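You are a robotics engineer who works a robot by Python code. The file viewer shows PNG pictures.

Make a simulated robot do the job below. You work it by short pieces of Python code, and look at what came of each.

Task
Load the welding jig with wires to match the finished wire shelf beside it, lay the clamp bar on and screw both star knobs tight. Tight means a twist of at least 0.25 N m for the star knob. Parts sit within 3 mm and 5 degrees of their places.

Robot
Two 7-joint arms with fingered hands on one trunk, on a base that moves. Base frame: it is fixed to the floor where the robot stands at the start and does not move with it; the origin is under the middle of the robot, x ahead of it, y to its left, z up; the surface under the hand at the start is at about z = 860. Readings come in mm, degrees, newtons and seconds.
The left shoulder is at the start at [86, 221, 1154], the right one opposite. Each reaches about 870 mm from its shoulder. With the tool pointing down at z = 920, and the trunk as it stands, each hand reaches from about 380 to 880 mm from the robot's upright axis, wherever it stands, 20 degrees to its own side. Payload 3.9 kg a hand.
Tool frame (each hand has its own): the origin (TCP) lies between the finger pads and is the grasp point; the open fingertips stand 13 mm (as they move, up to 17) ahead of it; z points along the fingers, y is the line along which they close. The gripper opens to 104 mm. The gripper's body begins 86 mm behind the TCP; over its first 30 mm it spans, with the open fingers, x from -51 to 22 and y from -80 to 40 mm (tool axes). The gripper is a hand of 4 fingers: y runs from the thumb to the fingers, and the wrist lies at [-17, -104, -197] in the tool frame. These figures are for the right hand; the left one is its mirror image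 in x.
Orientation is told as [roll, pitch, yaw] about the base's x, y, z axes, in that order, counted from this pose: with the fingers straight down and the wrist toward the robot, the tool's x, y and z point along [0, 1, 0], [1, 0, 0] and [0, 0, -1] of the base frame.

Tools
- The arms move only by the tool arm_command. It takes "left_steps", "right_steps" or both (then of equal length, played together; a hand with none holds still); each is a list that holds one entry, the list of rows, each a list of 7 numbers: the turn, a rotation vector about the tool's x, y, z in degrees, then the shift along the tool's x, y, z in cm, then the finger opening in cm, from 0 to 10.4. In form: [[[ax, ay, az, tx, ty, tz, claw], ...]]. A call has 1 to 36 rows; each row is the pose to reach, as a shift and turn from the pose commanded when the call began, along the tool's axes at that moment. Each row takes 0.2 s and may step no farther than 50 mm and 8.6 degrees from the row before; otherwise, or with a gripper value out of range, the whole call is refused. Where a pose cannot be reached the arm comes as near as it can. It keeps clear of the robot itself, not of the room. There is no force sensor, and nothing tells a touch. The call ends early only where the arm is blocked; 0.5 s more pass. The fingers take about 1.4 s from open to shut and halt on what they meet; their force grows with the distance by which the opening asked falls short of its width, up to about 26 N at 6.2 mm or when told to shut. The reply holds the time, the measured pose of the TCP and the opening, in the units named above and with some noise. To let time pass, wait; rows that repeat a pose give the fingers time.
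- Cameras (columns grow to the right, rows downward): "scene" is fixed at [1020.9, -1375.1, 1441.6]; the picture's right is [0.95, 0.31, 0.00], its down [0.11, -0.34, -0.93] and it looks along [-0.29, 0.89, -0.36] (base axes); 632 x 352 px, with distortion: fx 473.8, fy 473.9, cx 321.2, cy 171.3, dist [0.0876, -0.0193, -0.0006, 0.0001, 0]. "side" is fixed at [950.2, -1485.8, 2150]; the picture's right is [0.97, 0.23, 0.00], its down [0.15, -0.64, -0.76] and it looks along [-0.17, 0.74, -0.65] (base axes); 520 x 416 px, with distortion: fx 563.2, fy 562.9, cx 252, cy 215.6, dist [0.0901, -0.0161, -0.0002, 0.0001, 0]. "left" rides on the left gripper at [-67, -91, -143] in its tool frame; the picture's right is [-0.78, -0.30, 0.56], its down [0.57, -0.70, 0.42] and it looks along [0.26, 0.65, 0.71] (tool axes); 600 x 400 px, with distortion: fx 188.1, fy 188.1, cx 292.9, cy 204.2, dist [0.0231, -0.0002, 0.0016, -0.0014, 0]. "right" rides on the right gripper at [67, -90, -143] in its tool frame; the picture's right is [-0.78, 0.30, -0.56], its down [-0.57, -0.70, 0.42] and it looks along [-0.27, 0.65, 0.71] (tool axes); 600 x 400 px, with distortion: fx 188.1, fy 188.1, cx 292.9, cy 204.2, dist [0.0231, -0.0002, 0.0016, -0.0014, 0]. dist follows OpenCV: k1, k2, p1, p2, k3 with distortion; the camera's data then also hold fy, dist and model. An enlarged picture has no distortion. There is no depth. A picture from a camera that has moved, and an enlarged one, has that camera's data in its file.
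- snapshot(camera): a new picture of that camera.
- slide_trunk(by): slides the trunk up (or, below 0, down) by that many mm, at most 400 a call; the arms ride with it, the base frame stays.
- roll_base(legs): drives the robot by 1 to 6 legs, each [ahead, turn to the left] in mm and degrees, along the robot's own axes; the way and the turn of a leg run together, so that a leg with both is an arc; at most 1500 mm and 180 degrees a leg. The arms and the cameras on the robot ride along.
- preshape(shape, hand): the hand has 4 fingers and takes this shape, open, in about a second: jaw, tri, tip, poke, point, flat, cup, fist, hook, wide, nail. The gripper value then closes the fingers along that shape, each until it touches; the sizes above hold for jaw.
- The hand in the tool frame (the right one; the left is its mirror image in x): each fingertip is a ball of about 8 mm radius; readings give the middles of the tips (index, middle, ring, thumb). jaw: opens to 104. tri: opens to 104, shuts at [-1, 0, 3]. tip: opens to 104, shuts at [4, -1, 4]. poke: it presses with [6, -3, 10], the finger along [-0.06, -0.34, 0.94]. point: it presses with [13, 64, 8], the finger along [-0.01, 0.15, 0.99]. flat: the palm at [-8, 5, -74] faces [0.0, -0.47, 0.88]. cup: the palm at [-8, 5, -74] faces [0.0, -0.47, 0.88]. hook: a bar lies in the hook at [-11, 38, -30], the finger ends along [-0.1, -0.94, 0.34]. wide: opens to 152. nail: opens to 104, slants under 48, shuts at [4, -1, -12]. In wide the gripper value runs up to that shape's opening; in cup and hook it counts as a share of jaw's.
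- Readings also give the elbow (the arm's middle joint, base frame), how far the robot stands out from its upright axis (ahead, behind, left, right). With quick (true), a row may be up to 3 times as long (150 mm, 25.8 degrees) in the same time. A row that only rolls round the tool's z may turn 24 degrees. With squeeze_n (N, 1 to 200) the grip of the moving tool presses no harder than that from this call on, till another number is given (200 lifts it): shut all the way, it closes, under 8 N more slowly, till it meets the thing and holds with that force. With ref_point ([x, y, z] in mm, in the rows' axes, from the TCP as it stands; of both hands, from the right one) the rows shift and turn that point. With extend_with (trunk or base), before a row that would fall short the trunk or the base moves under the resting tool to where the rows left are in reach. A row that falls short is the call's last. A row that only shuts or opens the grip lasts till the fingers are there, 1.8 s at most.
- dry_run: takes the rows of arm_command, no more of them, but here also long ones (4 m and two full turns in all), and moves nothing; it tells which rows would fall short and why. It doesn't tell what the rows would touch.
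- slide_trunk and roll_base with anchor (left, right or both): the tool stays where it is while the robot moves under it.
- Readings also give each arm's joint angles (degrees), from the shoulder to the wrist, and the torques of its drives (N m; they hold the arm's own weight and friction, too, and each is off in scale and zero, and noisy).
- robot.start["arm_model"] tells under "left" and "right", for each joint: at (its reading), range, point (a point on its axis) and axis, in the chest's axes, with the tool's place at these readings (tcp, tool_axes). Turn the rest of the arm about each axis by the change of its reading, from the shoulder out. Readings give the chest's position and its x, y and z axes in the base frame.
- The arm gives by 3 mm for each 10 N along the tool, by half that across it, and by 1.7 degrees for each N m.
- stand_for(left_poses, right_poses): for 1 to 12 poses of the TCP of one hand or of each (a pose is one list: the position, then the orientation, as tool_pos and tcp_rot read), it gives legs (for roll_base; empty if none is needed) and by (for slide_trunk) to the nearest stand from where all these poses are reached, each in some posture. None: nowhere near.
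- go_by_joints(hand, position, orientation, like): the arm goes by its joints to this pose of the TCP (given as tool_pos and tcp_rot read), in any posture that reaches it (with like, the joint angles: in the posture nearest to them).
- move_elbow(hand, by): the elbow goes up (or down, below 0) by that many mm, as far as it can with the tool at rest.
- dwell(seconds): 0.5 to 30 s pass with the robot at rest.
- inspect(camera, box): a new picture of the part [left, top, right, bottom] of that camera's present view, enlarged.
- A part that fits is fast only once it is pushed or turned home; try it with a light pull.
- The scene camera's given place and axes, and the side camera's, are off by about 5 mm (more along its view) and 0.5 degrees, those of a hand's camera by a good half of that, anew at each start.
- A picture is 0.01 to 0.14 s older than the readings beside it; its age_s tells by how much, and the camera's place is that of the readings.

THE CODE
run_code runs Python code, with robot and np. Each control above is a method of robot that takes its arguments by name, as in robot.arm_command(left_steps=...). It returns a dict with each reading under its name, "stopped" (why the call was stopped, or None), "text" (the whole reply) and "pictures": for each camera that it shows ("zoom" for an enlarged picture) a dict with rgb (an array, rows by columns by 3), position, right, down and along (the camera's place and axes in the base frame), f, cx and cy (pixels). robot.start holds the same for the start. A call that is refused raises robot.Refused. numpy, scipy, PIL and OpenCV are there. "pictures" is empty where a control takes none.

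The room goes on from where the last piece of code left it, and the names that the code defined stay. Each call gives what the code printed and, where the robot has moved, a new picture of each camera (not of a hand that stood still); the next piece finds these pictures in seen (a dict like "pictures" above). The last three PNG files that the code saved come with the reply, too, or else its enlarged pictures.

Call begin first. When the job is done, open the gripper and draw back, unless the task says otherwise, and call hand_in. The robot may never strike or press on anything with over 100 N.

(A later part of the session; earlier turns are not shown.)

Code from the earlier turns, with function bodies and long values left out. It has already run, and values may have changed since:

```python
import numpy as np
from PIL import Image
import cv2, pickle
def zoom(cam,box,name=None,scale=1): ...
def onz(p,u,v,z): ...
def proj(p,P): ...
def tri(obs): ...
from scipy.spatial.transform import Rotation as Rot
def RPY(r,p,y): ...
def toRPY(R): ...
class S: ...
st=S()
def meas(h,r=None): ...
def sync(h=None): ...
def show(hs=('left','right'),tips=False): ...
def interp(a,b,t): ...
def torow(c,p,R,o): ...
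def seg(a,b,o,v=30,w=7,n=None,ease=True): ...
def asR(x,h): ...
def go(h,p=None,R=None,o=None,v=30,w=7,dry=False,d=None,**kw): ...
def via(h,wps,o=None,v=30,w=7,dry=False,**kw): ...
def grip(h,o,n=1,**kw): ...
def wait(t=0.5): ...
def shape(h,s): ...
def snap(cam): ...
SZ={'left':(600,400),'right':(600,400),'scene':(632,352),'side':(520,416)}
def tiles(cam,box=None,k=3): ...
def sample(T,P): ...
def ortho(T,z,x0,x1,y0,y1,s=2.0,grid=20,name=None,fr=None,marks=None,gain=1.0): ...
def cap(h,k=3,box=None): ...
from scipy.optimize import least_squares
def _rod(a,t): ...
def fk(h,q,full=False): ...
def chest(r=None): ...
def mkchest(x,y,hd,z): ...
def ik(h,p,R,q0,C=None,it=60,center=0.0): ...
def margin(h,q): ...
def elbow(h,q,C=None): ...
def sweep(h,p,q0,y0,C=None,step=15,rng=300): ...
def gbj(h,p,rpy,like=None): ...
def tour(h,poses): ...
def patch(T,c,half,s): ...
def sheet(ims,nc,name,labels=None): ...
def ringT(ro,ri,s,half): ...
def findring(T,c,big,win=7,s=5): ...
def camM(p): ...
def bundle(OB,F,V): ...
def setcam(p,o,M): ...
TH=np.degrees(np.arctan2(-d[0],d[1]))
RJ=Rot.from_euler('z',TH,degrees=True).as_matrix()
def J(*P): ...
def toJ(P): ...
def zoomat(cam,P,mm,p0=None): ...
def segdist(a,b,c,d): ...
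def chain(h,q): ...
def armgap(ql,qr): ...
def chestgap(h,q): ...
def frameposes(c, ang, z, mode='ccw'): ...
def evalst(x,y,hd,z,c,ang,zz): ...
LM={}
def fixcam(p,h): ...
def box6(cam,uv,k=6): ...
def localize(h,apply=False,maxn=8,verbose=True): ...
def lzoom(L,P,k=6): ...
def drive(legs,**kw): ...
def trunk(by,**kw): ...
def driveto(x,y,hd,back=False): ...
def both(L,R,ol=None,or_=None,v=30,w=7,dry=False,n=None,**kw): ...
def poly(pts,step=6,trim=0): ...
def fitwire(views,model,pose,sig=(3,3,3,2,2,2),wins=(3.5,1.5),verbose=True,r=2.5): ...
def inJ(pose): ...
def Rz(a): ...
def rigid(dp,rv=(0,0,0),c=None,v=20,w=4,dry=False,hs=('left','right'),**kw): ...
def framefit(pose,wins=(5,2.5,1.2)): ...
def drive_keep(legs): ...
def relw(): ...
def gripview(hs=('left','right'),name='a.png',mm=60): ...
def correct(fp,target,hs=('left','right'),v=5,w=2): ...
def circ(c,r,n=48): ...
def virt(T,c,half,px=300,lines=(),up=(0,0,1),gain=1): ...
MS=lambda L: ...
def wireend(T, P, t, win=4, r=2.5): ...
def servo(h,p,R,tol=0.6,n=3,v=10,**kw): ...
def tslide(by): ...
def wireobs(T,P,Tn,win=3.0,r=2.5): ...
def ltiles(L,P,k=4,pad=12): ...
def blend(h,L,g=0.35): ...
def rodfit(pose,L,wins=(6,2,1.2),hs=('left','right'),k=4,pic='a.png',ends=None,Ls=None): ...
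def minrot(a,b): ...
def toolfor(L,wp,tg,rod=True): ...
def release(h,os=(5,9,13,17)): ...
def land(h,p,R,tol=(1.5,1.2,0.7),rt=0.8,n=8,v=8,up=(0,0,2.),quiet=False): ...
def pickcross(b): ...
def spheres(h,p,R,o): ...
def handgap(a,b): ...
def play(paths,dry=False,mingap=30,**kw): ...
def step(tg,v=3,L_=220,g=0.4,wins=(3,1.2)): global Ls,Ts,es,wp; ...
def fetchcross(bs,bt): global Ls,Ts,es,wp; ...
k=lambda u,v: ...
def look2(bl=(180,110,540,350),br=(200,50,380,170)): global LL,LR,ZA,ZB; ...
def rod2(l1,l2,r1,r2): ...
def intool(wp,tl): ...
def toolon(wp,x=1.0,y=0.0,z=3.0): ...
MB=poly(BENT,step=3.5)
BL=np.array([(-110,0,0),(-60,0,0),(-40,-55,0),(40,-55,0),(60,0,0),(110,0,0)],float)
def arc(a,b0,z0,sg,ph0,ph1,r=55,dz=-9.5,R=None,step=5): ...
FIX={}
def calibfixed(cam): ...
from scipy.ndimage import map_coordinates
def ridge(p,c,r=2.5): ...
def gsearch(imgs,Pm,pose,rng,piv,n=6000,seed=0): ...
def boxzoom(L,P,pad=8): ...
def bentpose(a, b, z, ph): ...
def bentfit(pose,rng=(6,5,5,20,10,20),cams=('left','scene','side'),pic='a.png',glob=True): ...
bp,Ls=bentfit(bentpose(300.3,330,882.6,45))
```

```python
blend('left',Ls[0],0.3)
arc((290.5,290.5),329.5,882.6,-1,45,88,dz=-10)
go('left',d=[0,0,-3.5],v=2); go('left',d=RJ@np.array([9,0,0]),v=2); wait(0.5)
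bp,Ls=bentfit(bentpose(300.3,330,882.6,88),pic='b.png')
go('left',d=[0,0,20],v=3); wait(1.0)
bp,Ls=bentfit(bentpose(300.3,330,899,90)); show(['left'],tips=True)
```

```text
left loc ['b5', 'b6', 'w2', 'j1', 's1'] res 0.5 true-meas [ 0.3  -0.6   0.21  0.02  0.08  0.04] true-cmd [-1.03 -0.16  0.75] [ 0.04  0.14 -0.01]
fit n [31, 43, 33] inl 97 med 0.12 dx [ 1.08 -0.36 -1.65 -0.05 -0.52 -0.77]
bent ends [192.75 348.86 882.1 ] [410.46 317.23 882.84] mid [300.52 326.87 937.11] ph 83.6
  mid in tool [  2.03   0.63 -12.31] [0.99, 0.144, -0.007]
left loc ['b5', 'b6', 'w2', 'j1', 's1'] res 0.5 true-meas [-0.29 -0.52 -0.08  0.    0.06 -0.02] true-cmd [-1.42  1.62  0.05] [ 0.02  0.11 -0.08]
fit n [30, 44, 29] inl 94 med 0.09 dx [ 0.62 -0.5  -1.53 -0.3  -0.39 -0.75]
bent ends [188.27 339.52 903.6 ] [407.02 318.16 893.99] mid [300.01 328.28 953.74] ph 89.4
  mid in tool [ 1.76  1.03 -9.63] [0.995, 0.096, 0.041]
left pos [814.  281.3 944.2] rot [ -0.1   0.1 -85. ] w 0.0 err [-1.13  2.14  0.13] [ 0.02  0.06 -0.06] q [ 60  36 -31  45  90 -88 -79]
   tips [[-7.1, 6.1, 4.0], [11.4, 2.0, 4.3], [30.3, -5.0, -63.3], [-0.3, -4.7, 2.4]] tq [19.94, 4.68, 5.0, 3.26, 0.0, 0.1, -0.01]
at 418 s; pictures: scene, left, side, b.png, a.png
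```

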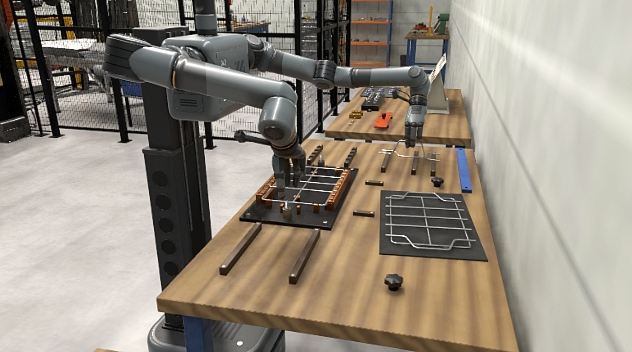

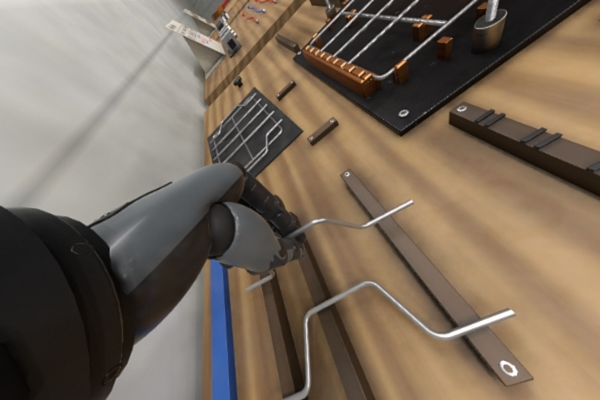

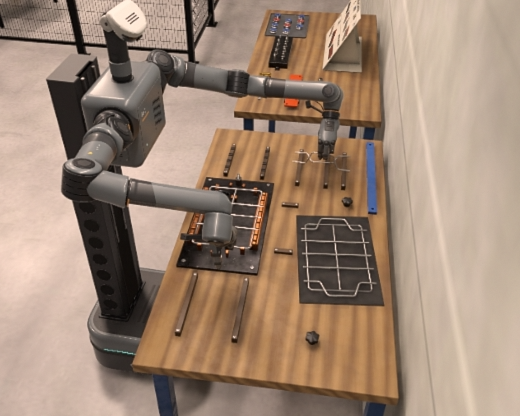

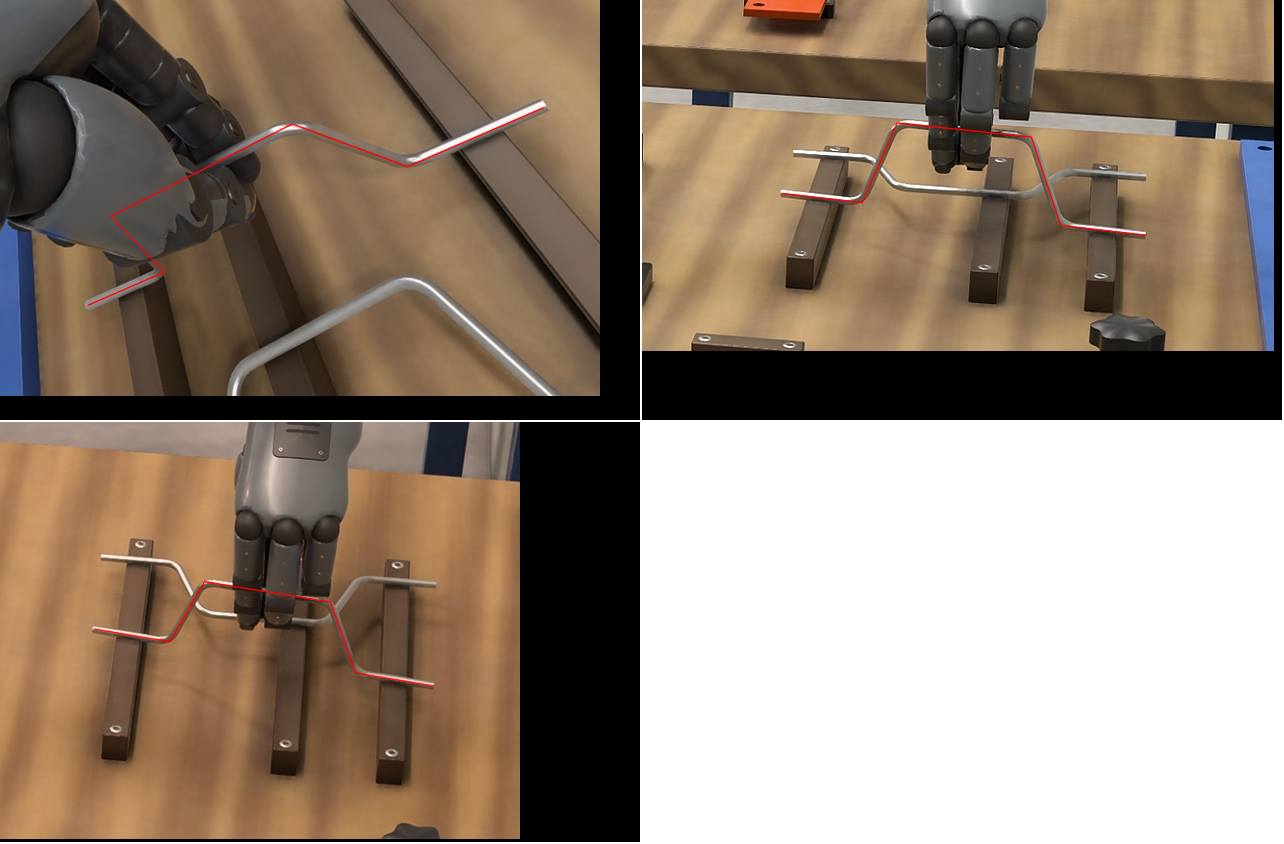

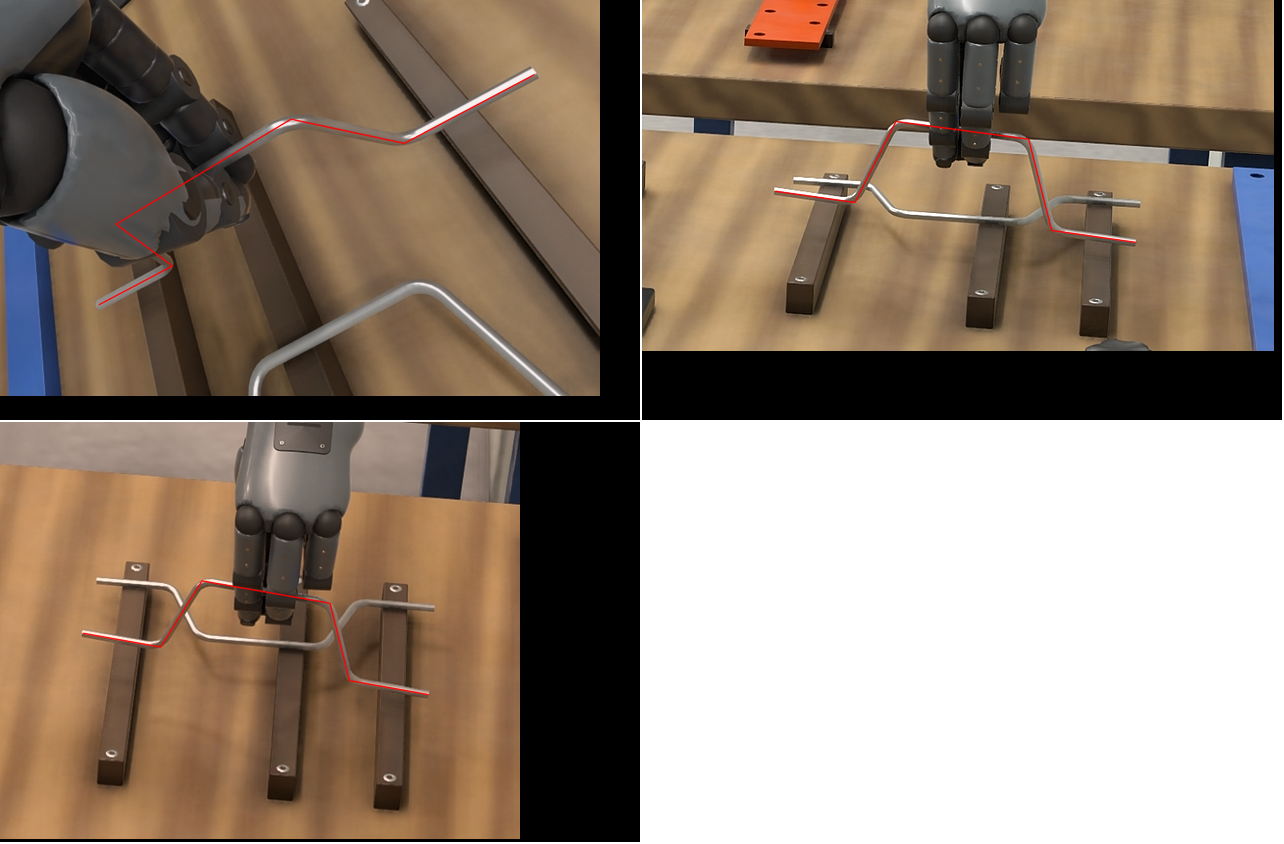

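```python
go('right',J(-90,-420,1020),TH+70)
go('left',d=[0,0,50],v=10)
print(via('left',[(J(0,-120,995),TH-85),(J(0,-120,940),None),(J(0,-175,903),Rot.from_rotvec(RJ[:,0]*np.radians(-22)).as_matrix()@RPY(0,0,TH-85))],dry=True)['text'])
go('left',J(0,-120,995),TH-85,v=18)
tg=bentpose(0,-120,914,90); tp,tR=toolfor(Ls[0],bp,tg); go('left',tp,tR,v=8,w=2); wait(1.0)
bp,Ls=bentfit(tg,cams=('left','right','scene','side')); show(['left'],tips=True)
```

```text
every row is in reach
left fingertips at the last pose, as now bent (base frame): [[555.0, -254.0, 901.0], [572.0, -248.0, 900.0], [587.0, -214.0, 958.0], [560.0, -243.0, 898.0]]
left loc ['j3', 'f3', 's4', 's3'] res 0.5 true-meas [ 0.23 -0.42 -0.48  0.02  0.04 -0.03] true-cmd [-0.73  0.94 -0.69] [-0.16 -0.05  0.01]
fit n [41, 46, 54, 51] inl 171 med 0.11 dx [ 0.16 -0.48 -1.45  0.28 -0.4  -0.45]
bent ends [-111.44 -119.7   913.12] [ 108.55 -119.75  914.47] mid [  -1.78 -119.73  968.79] ph 90.0
  mid in tool [  0.62   1.24 -10.15] [0.995, 0.096, 0.035]
left pos [ 553.8 -191.4  959.1] rot [  2.4  -0.2 -79.4] w 0.0 err [-0.95  1.36 -0.21] [-0.17 -0.09  0.05] q [ 50  13 -64 108  46 -70   9]
   tips [[-7.1, 6.1, 4.0], [11.4, 2.0, 4.3], [30.3, -5.0, -63.3], [-0.3, -4.7, 2.4]] tq [12.67, -1.85, 7.87, 3.62, -0.96, 0.85, 0.02]
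at 431 s; pictures: scene, right, left, side, a.png
```

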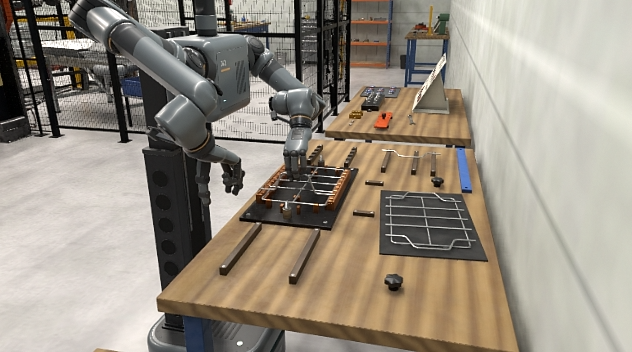

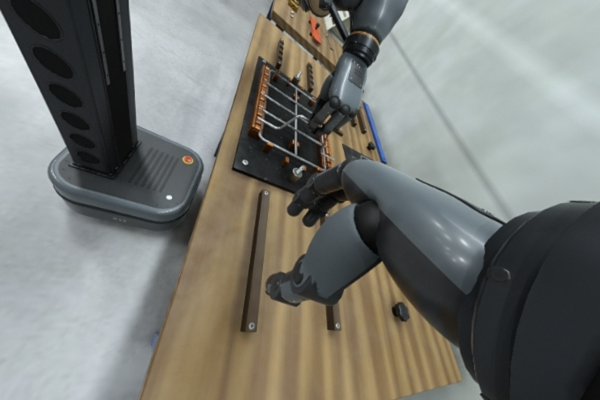

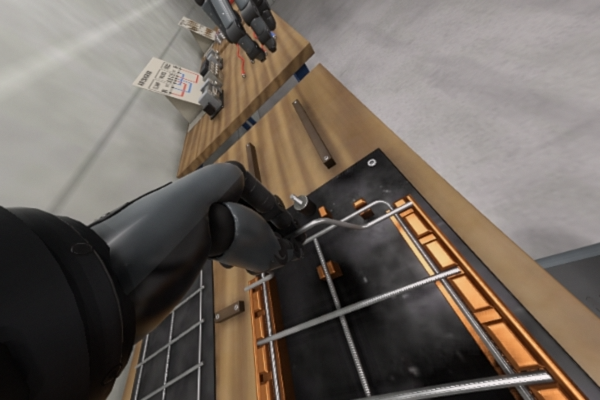

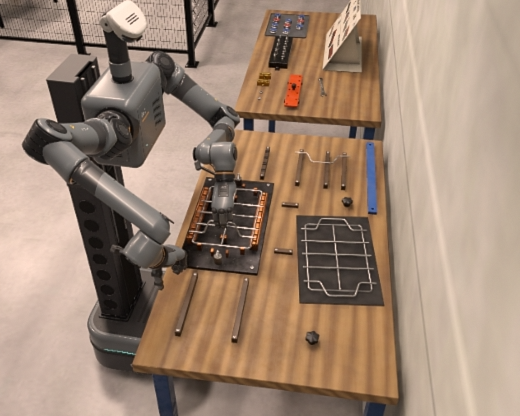

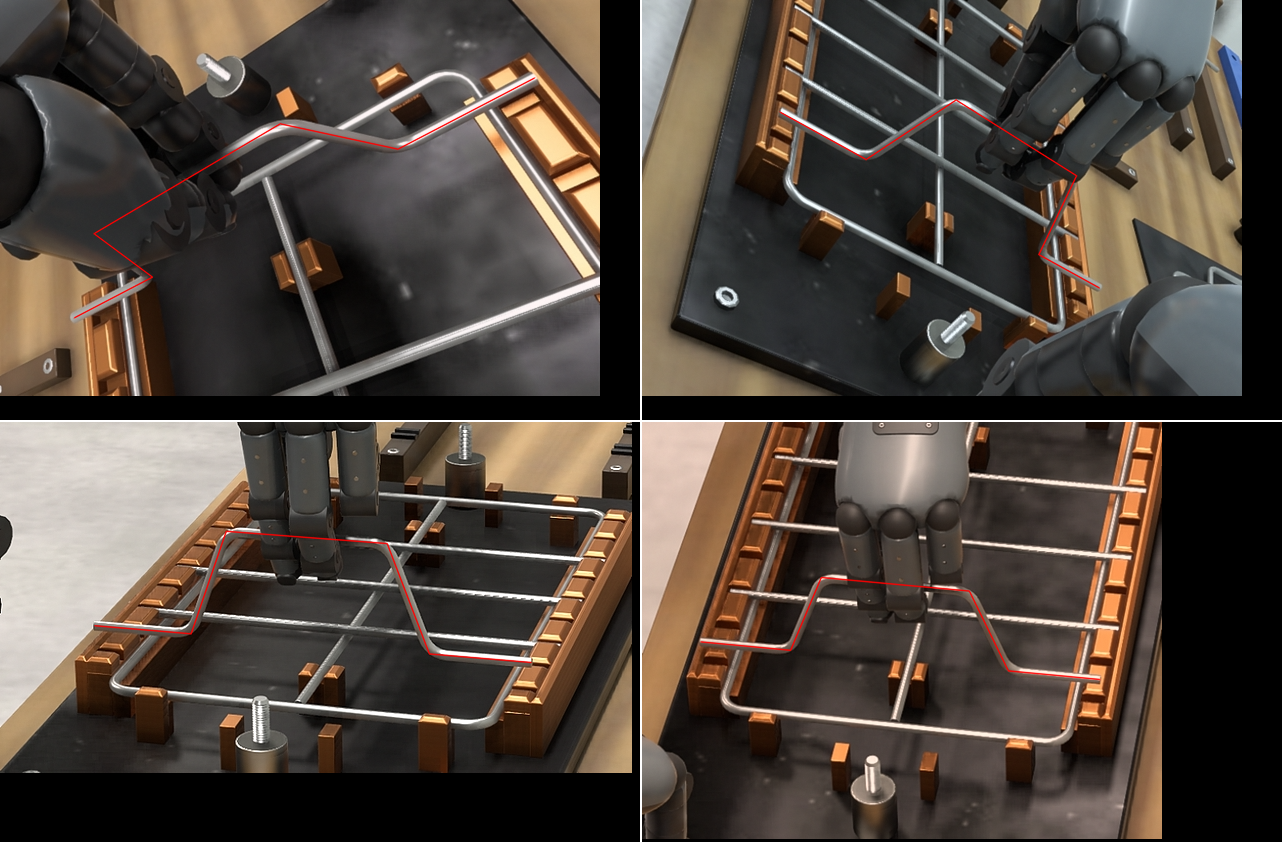

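```python
blend('left',Ls[0],0.4)
tg=bentpose(0,-120,896.3,90); tp,tR=toolfor(Ls[0],bp,tg); go('left',tp+[0,0,12],tR,v=4,w=2); go('left',tp,v=2.5); wait(0.5)
bp,Ls=bentfit(bentpose(0,-120,897.6,90),rng=(4,4,5,8,5,5),cams=('left','right','scene','side')); show(['left'],tips=True)
```

```text
left loc ['j3', 'f3', 's4', 's3'] res 0.6 true-meas [ 0.64 -1.12 -0.27  0.    0.01 -0.05] true-cmd [ 2.08 -0.68 -2.  ] [ 0.12 -0.37 -0.02]
fit n [44, 49, 51, 40] inl 157 med 0.12 dx [ 0.05  0.54 -1.95  1.04  0.55  0.05]
bent ends [-109.32 -120.41  897.41] [ 110.68 -120.74  897.76] mid [   0.59 -120.9   952.58] ph 89.7
  mid in tool [ -0.58   1.14 -13.49] [0.994, 0.097, 0.04]
left pos [ 557.2 -191.5  939.4] rot [  2.4  -0.1 -79.4] w 0.0 err [ 1.44  0.44 -1.73] [ 0.11 -0.37  0.02] q [ 49  13 -66 106  44 -68   8]
   tips [[-7.1, 6.1, 4.0], [11.1, 3.4, 3.9], [30.3, -8.0, -56.0], [-0.3, -4.7, 2.4]] tq [12.6, -1.75, 7.68, 3.63, -0.95, 0.83, 0.0]
at 438 s; pictures: scene, left, side, a.png
```

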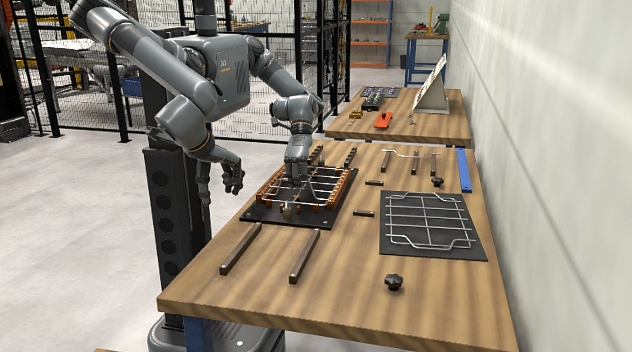

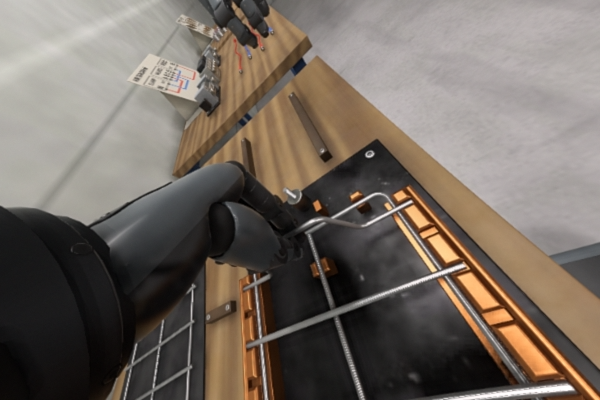

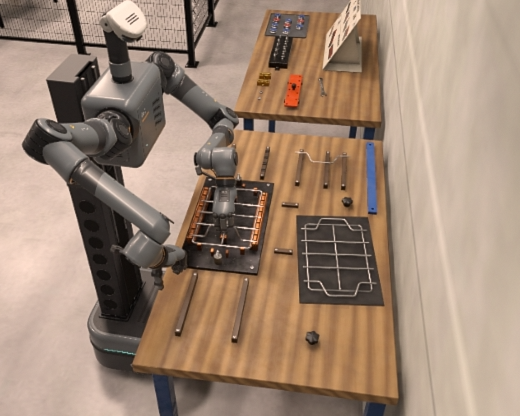

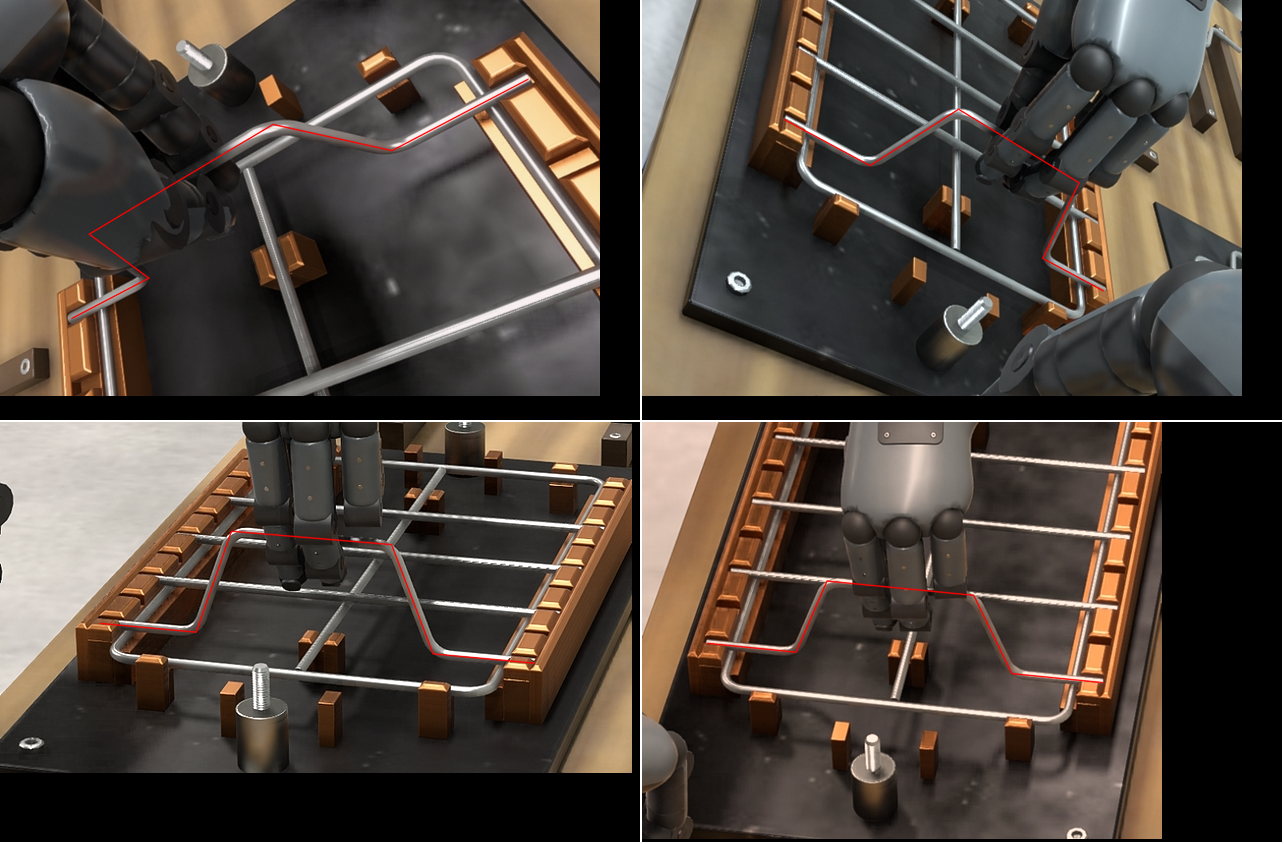

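```python
blend('left',Ls[0],0.3)
def rolled(deg): return Rot.from_rotvec(RJ[:,0]*np.radians(deg)).as_matrix()@RPY(0,0,TH-89)
print(go('left',J(-1.5,-177,905),rolled(-28),dry=True)['text'])
arc((0,-1.5),-120.5,897.5,-1,90,32,dz=-11,R=rolled(-28),step=4); wait(0.5)
bp,Ls=bentfit(bentpose(0,-120,897.6,32),rng=(3,3,3,6,3,3),cams=('left','right','scene','side')); show(['left'],tips=True)
Image.fromarray(lzoom(Ls[1],J(0,-185,915))['rgb']).save('b.png')
```

```text
every row is in reach
left fingertips at the last pose, as now bent (base frame): [[553.0, -256.0, 904.0], [570.0, -253.0, 904.0], [586.0, -214.0, 952.0], [559.0, -246.0, 901.0]]
left loc ['j3'] res 0.3 true-meas [ 0.81  0.04 -0.08  0.01 -0.03  0.02] true-cmd [-0.24  0.55  0.29] [ 0.04 -0.41  0.34]
fit n [51, 45, 56, 57] inl 179 med 0.12 dx [-0.14 -0.   -0.64  0.65 -0.55 -0.58]
bent ends [-111.23 -122.02  902.74] [ 108.7  -120.8   897.38] mid [  -0.33 -169.19  927.28] ph 29.7
  mid in tool [  1.4    2.5  -10.06] [1.0, 0.003, 0.028]
left pos [ 558.3 -244.8  917.3] rot [ -0.1 -28.  -83.7] w 0.0 err [-1.06  0.52  0.37] [ 0.04 -0.38  0.32] q [ 38  14 -66 101  50 -34 -11]
   tips [[-7.1, 6.1, 4.0], [10.6, 2.2, 4.4], [30.7, -4.7, -63.2], [-0.3, -4.7, 2.4]] tq [11.65, -2.88, 6.81, 4.83, -0.67, 1.33, 0.05]
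at 445 s; pictures: scene, left, side, a.png, b.png
```

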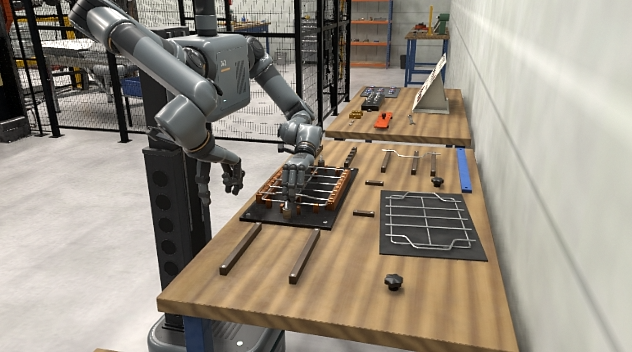

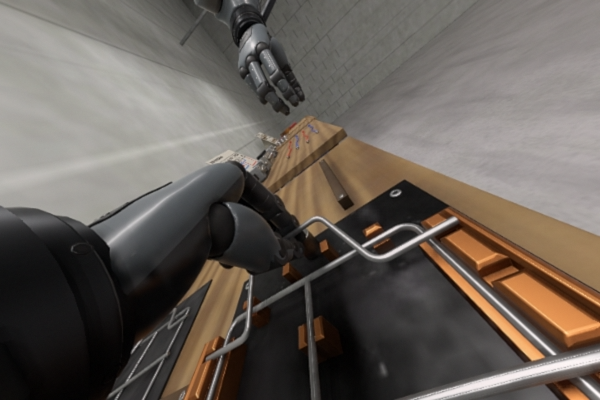

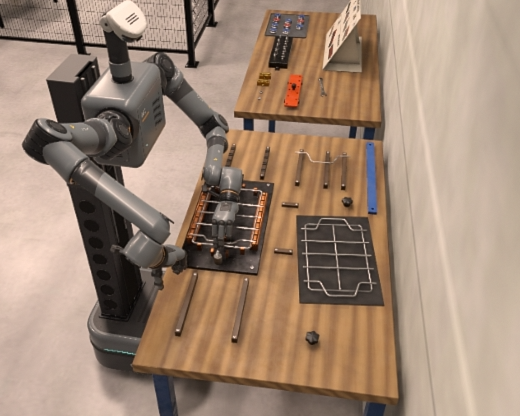

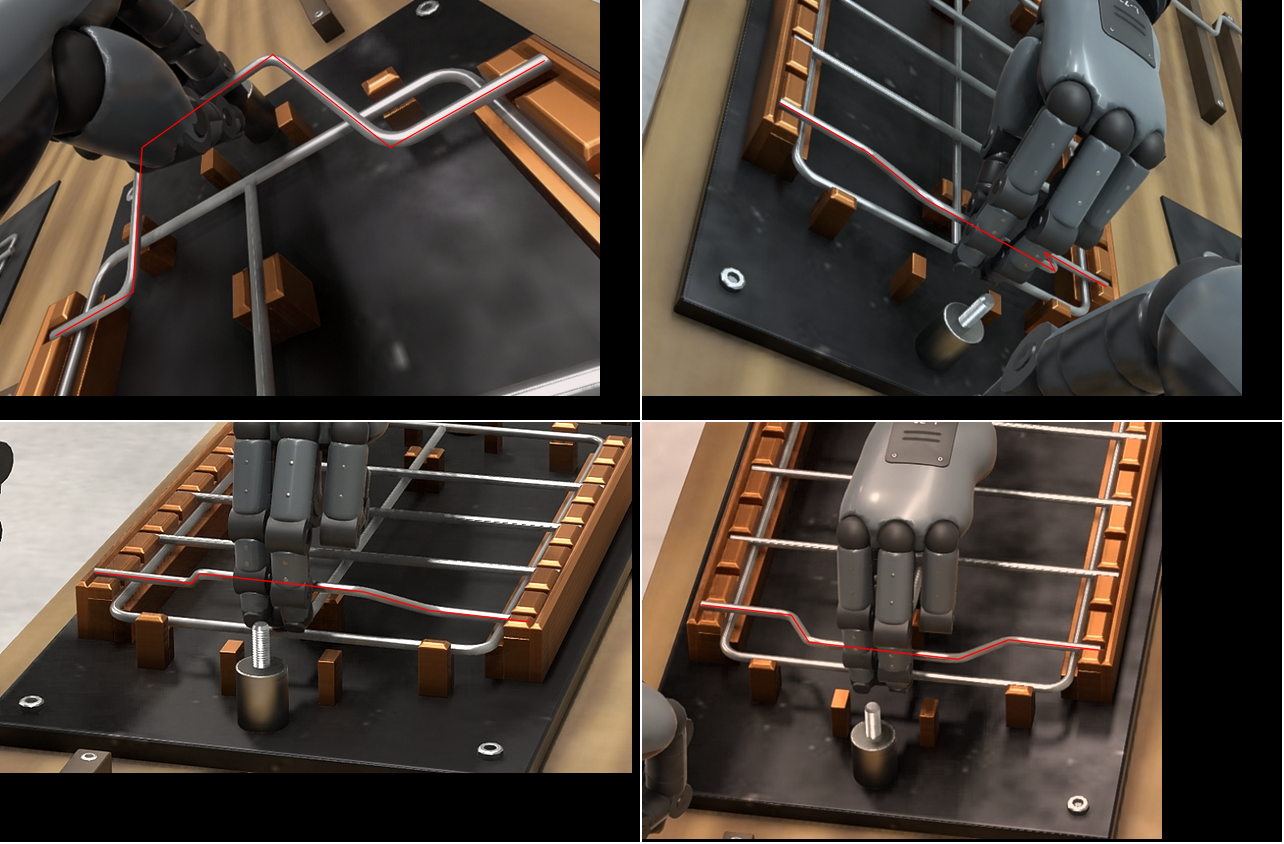

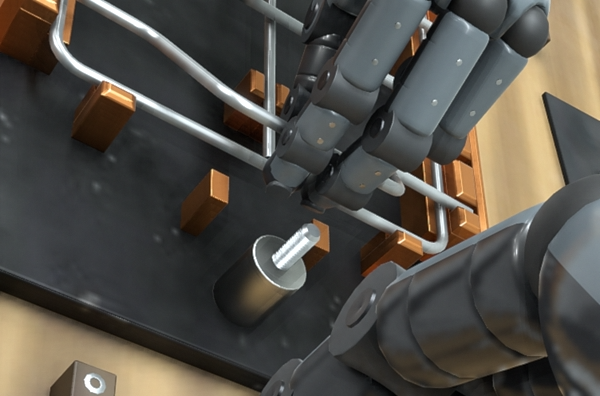

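```python
blend('left',Ls[0],0.3)
def at(a,b0,sg,ph,R,r=55,wt=(1.4,2.2,-10.2)):
    return J(a,b0+sg*r*np.cos(np.radians(ph)),897.5+r*np.sin(np.radians(ph)))-R@np.array(wt)
R_=rolled(-28)
play({'left':[(at(0.7,-120,-1,ph,R_,r=53.5),R_,0) for ph in (31,29,27,25,23,21,19)]}); wait(0.5)
bp,Ls=bentfit(bentpose(0,-120,897.6,19),rng=(3,3,4,6,3,3),cams=('left','right','scene','side')); show(['left'],tips=True)
Image.fromarray(lzoom(Ls[1],J(0,-185,915))['rgb']).save('b.png')
```

```text
left loc ['j3'] res 0.1 true-meas [-0.34  0.02  0.02 -0.    0.01 -0.01] true-cmd [-0.96  0.71 -0.17] [-0.01  0.07 -0.33]
fit n [52, 42, 55, 56] inl 176 med 0.1 dx [-0.8   0.46 -1.32 -0.16 -0.11 -0.02]
bent ends [-110.06 -119.95  897.81] [ 109.94 -120.35  898.13] mid [  -0.18 -172.    916.3 ] ph 19.5
  mid in tool [  1.35   4.87 -10.54] [1.0, 0.015, -0.004]
left pos [ 559.6 -245.7  904.7] rot [ -0.6 -28.  -84.1] w 0.0 err [-0.62  0.69 -0.19] [-0.01  0.06 -0.32] q [ 38  14 -67  99  53 -33 -13]
   tips [[-6.3, 5.5, 4.7], [10.6, 2.2, 4.4], [30.7, -4.7, -63.2], [-0.3, -4.7, 2.4]] tq [11.45, -2.11, 6.61, 4.13, -0.69, 0.87, 0.0]
at 453 s; pictures: scene, left, side, a.png, b.png
```

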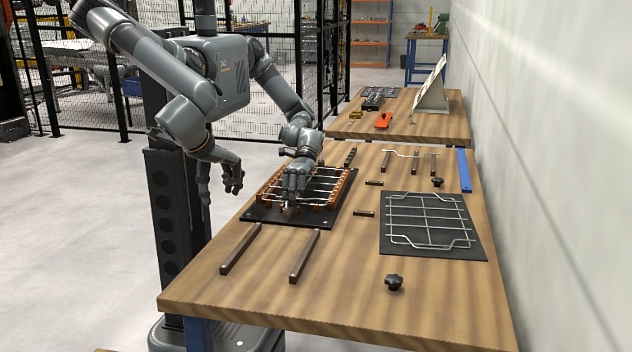

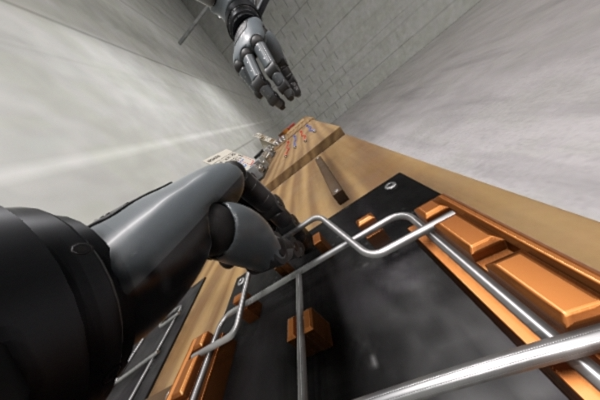

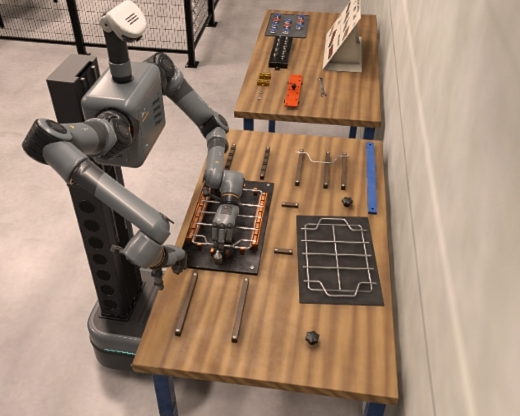

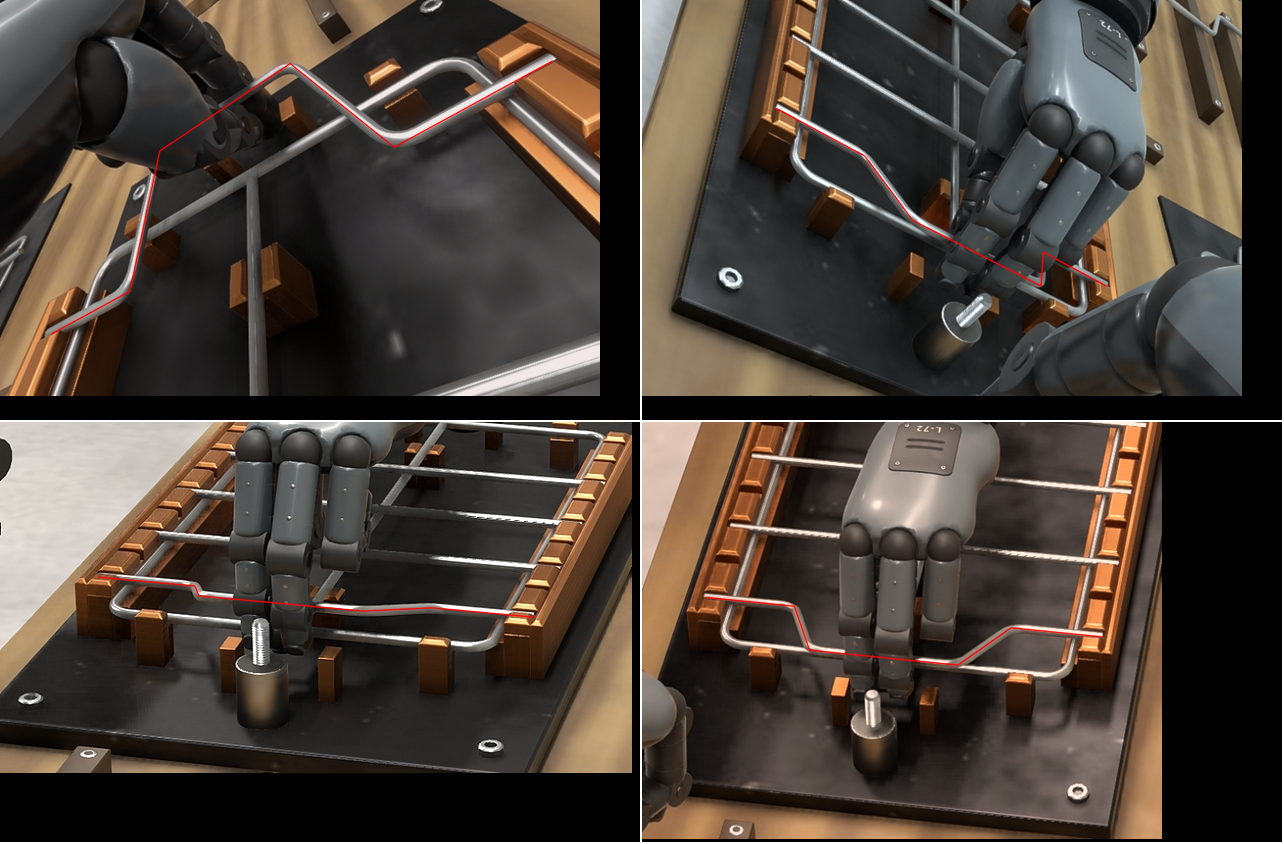

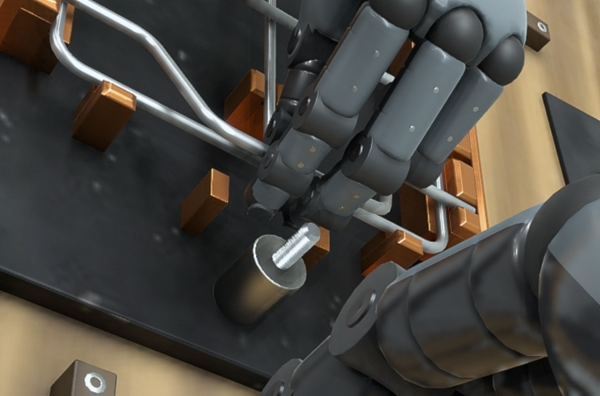

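```python
c=st.cmd['left']; play({'left':[(c[0]+[0,0,-dz],c[1],0) for dz in (1,2)]})
play({'left':[(*st.cmd['left'],o) for o in (3.2,3.2,6.4,6.4,9.6,9.6,12.8)]}); wait(0.8); show(['left'],tips=True)
bp,Ls=bentfit(bentpose(0,-120,897.6,4),rng=(3,3,4,10,3,3),cams=('left','right','scene','side'))
```

```text
left pos [ 559.1 -246.4  903.8] rot [ -0.6 -28.  -84.2] w 12.6 err [-1.12 -0.01  0.91] [-0.01  0.06 -0.42] q [ 38  14 -67  99  53 -32 -13]
   tips [[-8.1, 14.5, 3.7], [10.7, 13.8, 4.4], [30.8, -6.9, -53.6], [-0.1, -15.5, 3.1]] tq [10.21, -1.71, 5.71, 3.62, -0.67, 0.25, -0.06]
left loc ['j3'] res 0.6 true-meas [ 0.95 -0.86  0.65 -0.05  0.05  0.07] true-cmd [-0.16 -1.06  1.65] [-0.06  0.11 -0.35]
fit n [52, 40, 56, 54] inl 179 med 0.1 dx [-0.44  0.13 -1.24 -0.64 -0.28  0.46]
bent ends [-110.37 -119.75  897.73] [ 109.63 -119.75  897.48] mid [  -0.37 -174.75  897.57] ph -0.0
  mid in tool [ 0.69 -3.05  6.27] [1.0, 0.013, -0.004]
at 460 s; pictures: scene, left, side, a.png
```

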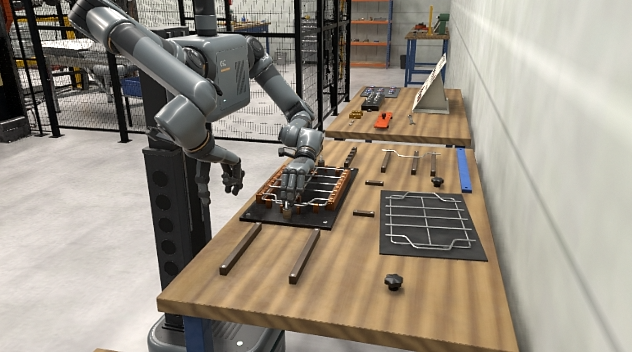

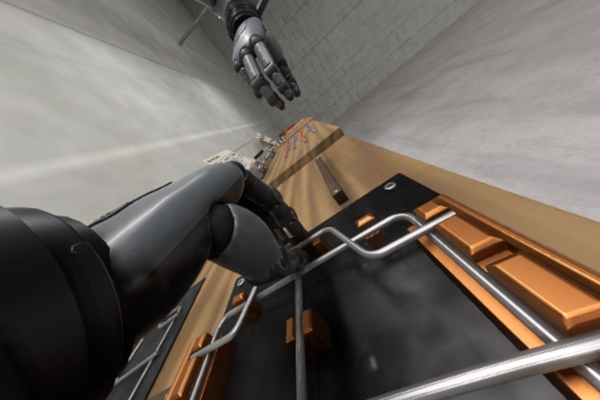

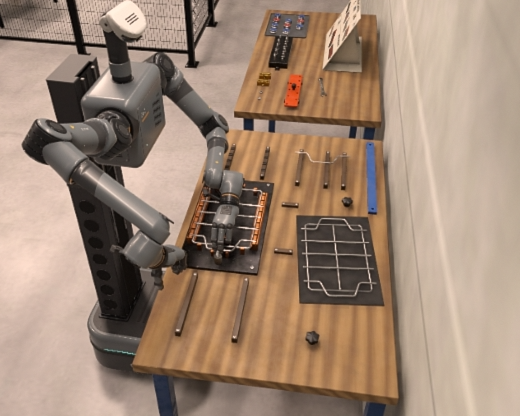

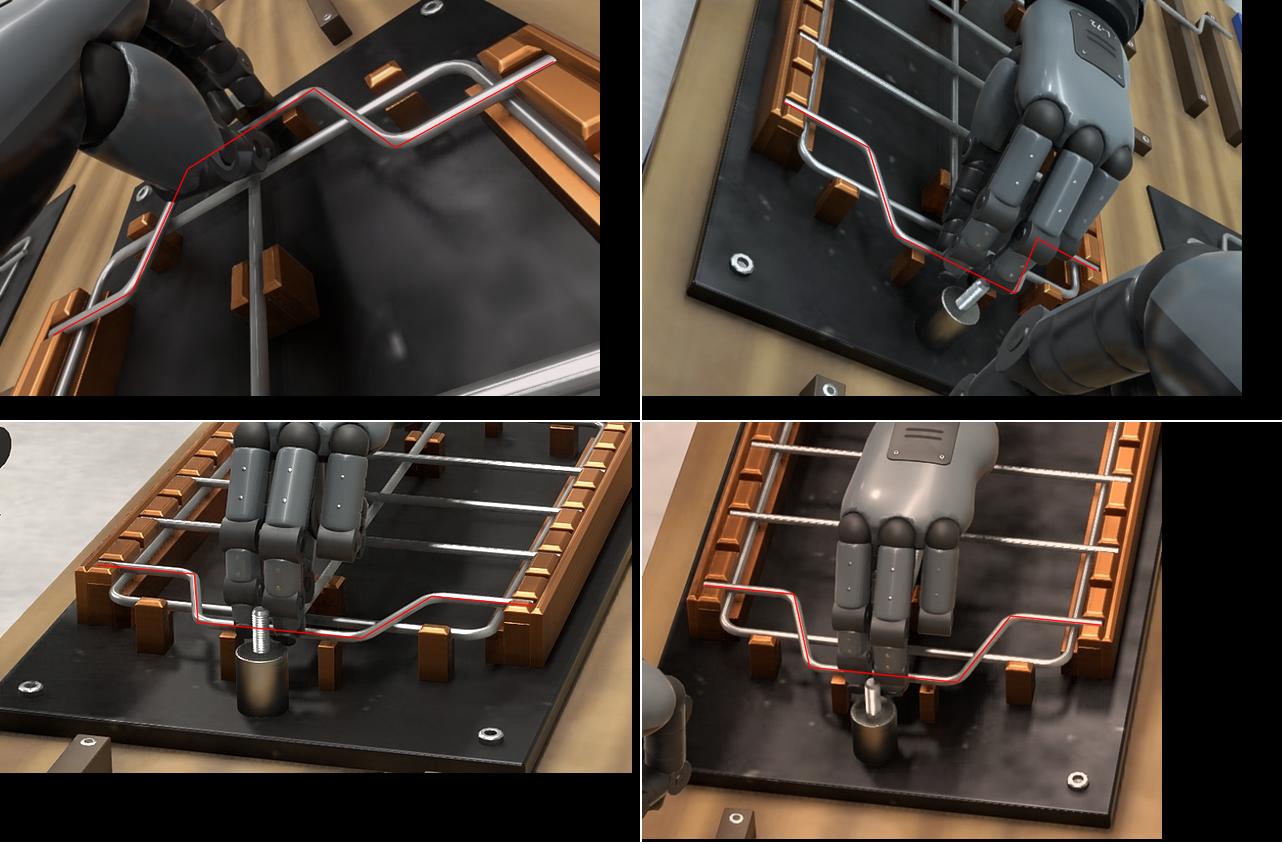

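```python
go('left',d=RJ@np.array([0,2,15]),v=4); go('left',d=RJ@np.array([0,10,50]),v=12)
go('left',J(100,50,990),TH-90,o=20,v=28)
bp,Ls=bentfit(bentpose(0,-120,897.6,0),cams=('right','scene','side'),glob=False,pic='c.png')
go('left',J(290,375.4,965),v=28); go('left',J(290,375.4,915),v=15)
blend('left',localize('left',maxn=5),0.6)
L=land('left',J(290,375.4,895),TH-90,tol=(1.2,1.5,2),n=4)
go('left',J(290,375.4,874.8),v=5); L=localize('left',maxn=5); show(['left'])
gripview(['left'])
```

```text
fit n [61, 58, 63] inl 161 med 0.11 dx [-0.47  0.29  0.04  0.07  0.02  0.06]
bent ends [-110.44 -119.79  897.68] [ 109.56 -119.55  897.61] mid [  -0.38 -174.67  897.57] ph -0.1
  mid in tool [  2.58 258.73 123.09] [-0.939, 0.345, -0.001]
left loc ['b5', 'b3', 'b1', 'b6', 'w2'] res 0.4 true-meas [ 0.4   0.75 -0.2   0.02 -0.02 -0.01] true-cmd [-0.17  0.71 -0.8 ] [-0.07 -0.13 -0.17]
 land left 5 [-0.51 -0.06 -0.8 ] [-0.1  -0.09 -0.14]
left loc ['b5', 'b3', 'b6', 'w2', 'j1'] res 0.6 true-meas [ 0.75  0.24 -0.56 -0.01  0.01  0.06] true-cmd [-0.51 -1.11  1.44] [-0.07 -0.18  0.03]
left pos [800.2 324.6 876.8] rot [  0.2  -0.1 -85. ] w 16.9 err [-1.27 -1.34  2.  ] [-0.06 -0.19 -0.03] q [ 65  30 -33  18  90 -85 -98]
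at 476 s; pictures: scene, left, side, c.png, a.png
```

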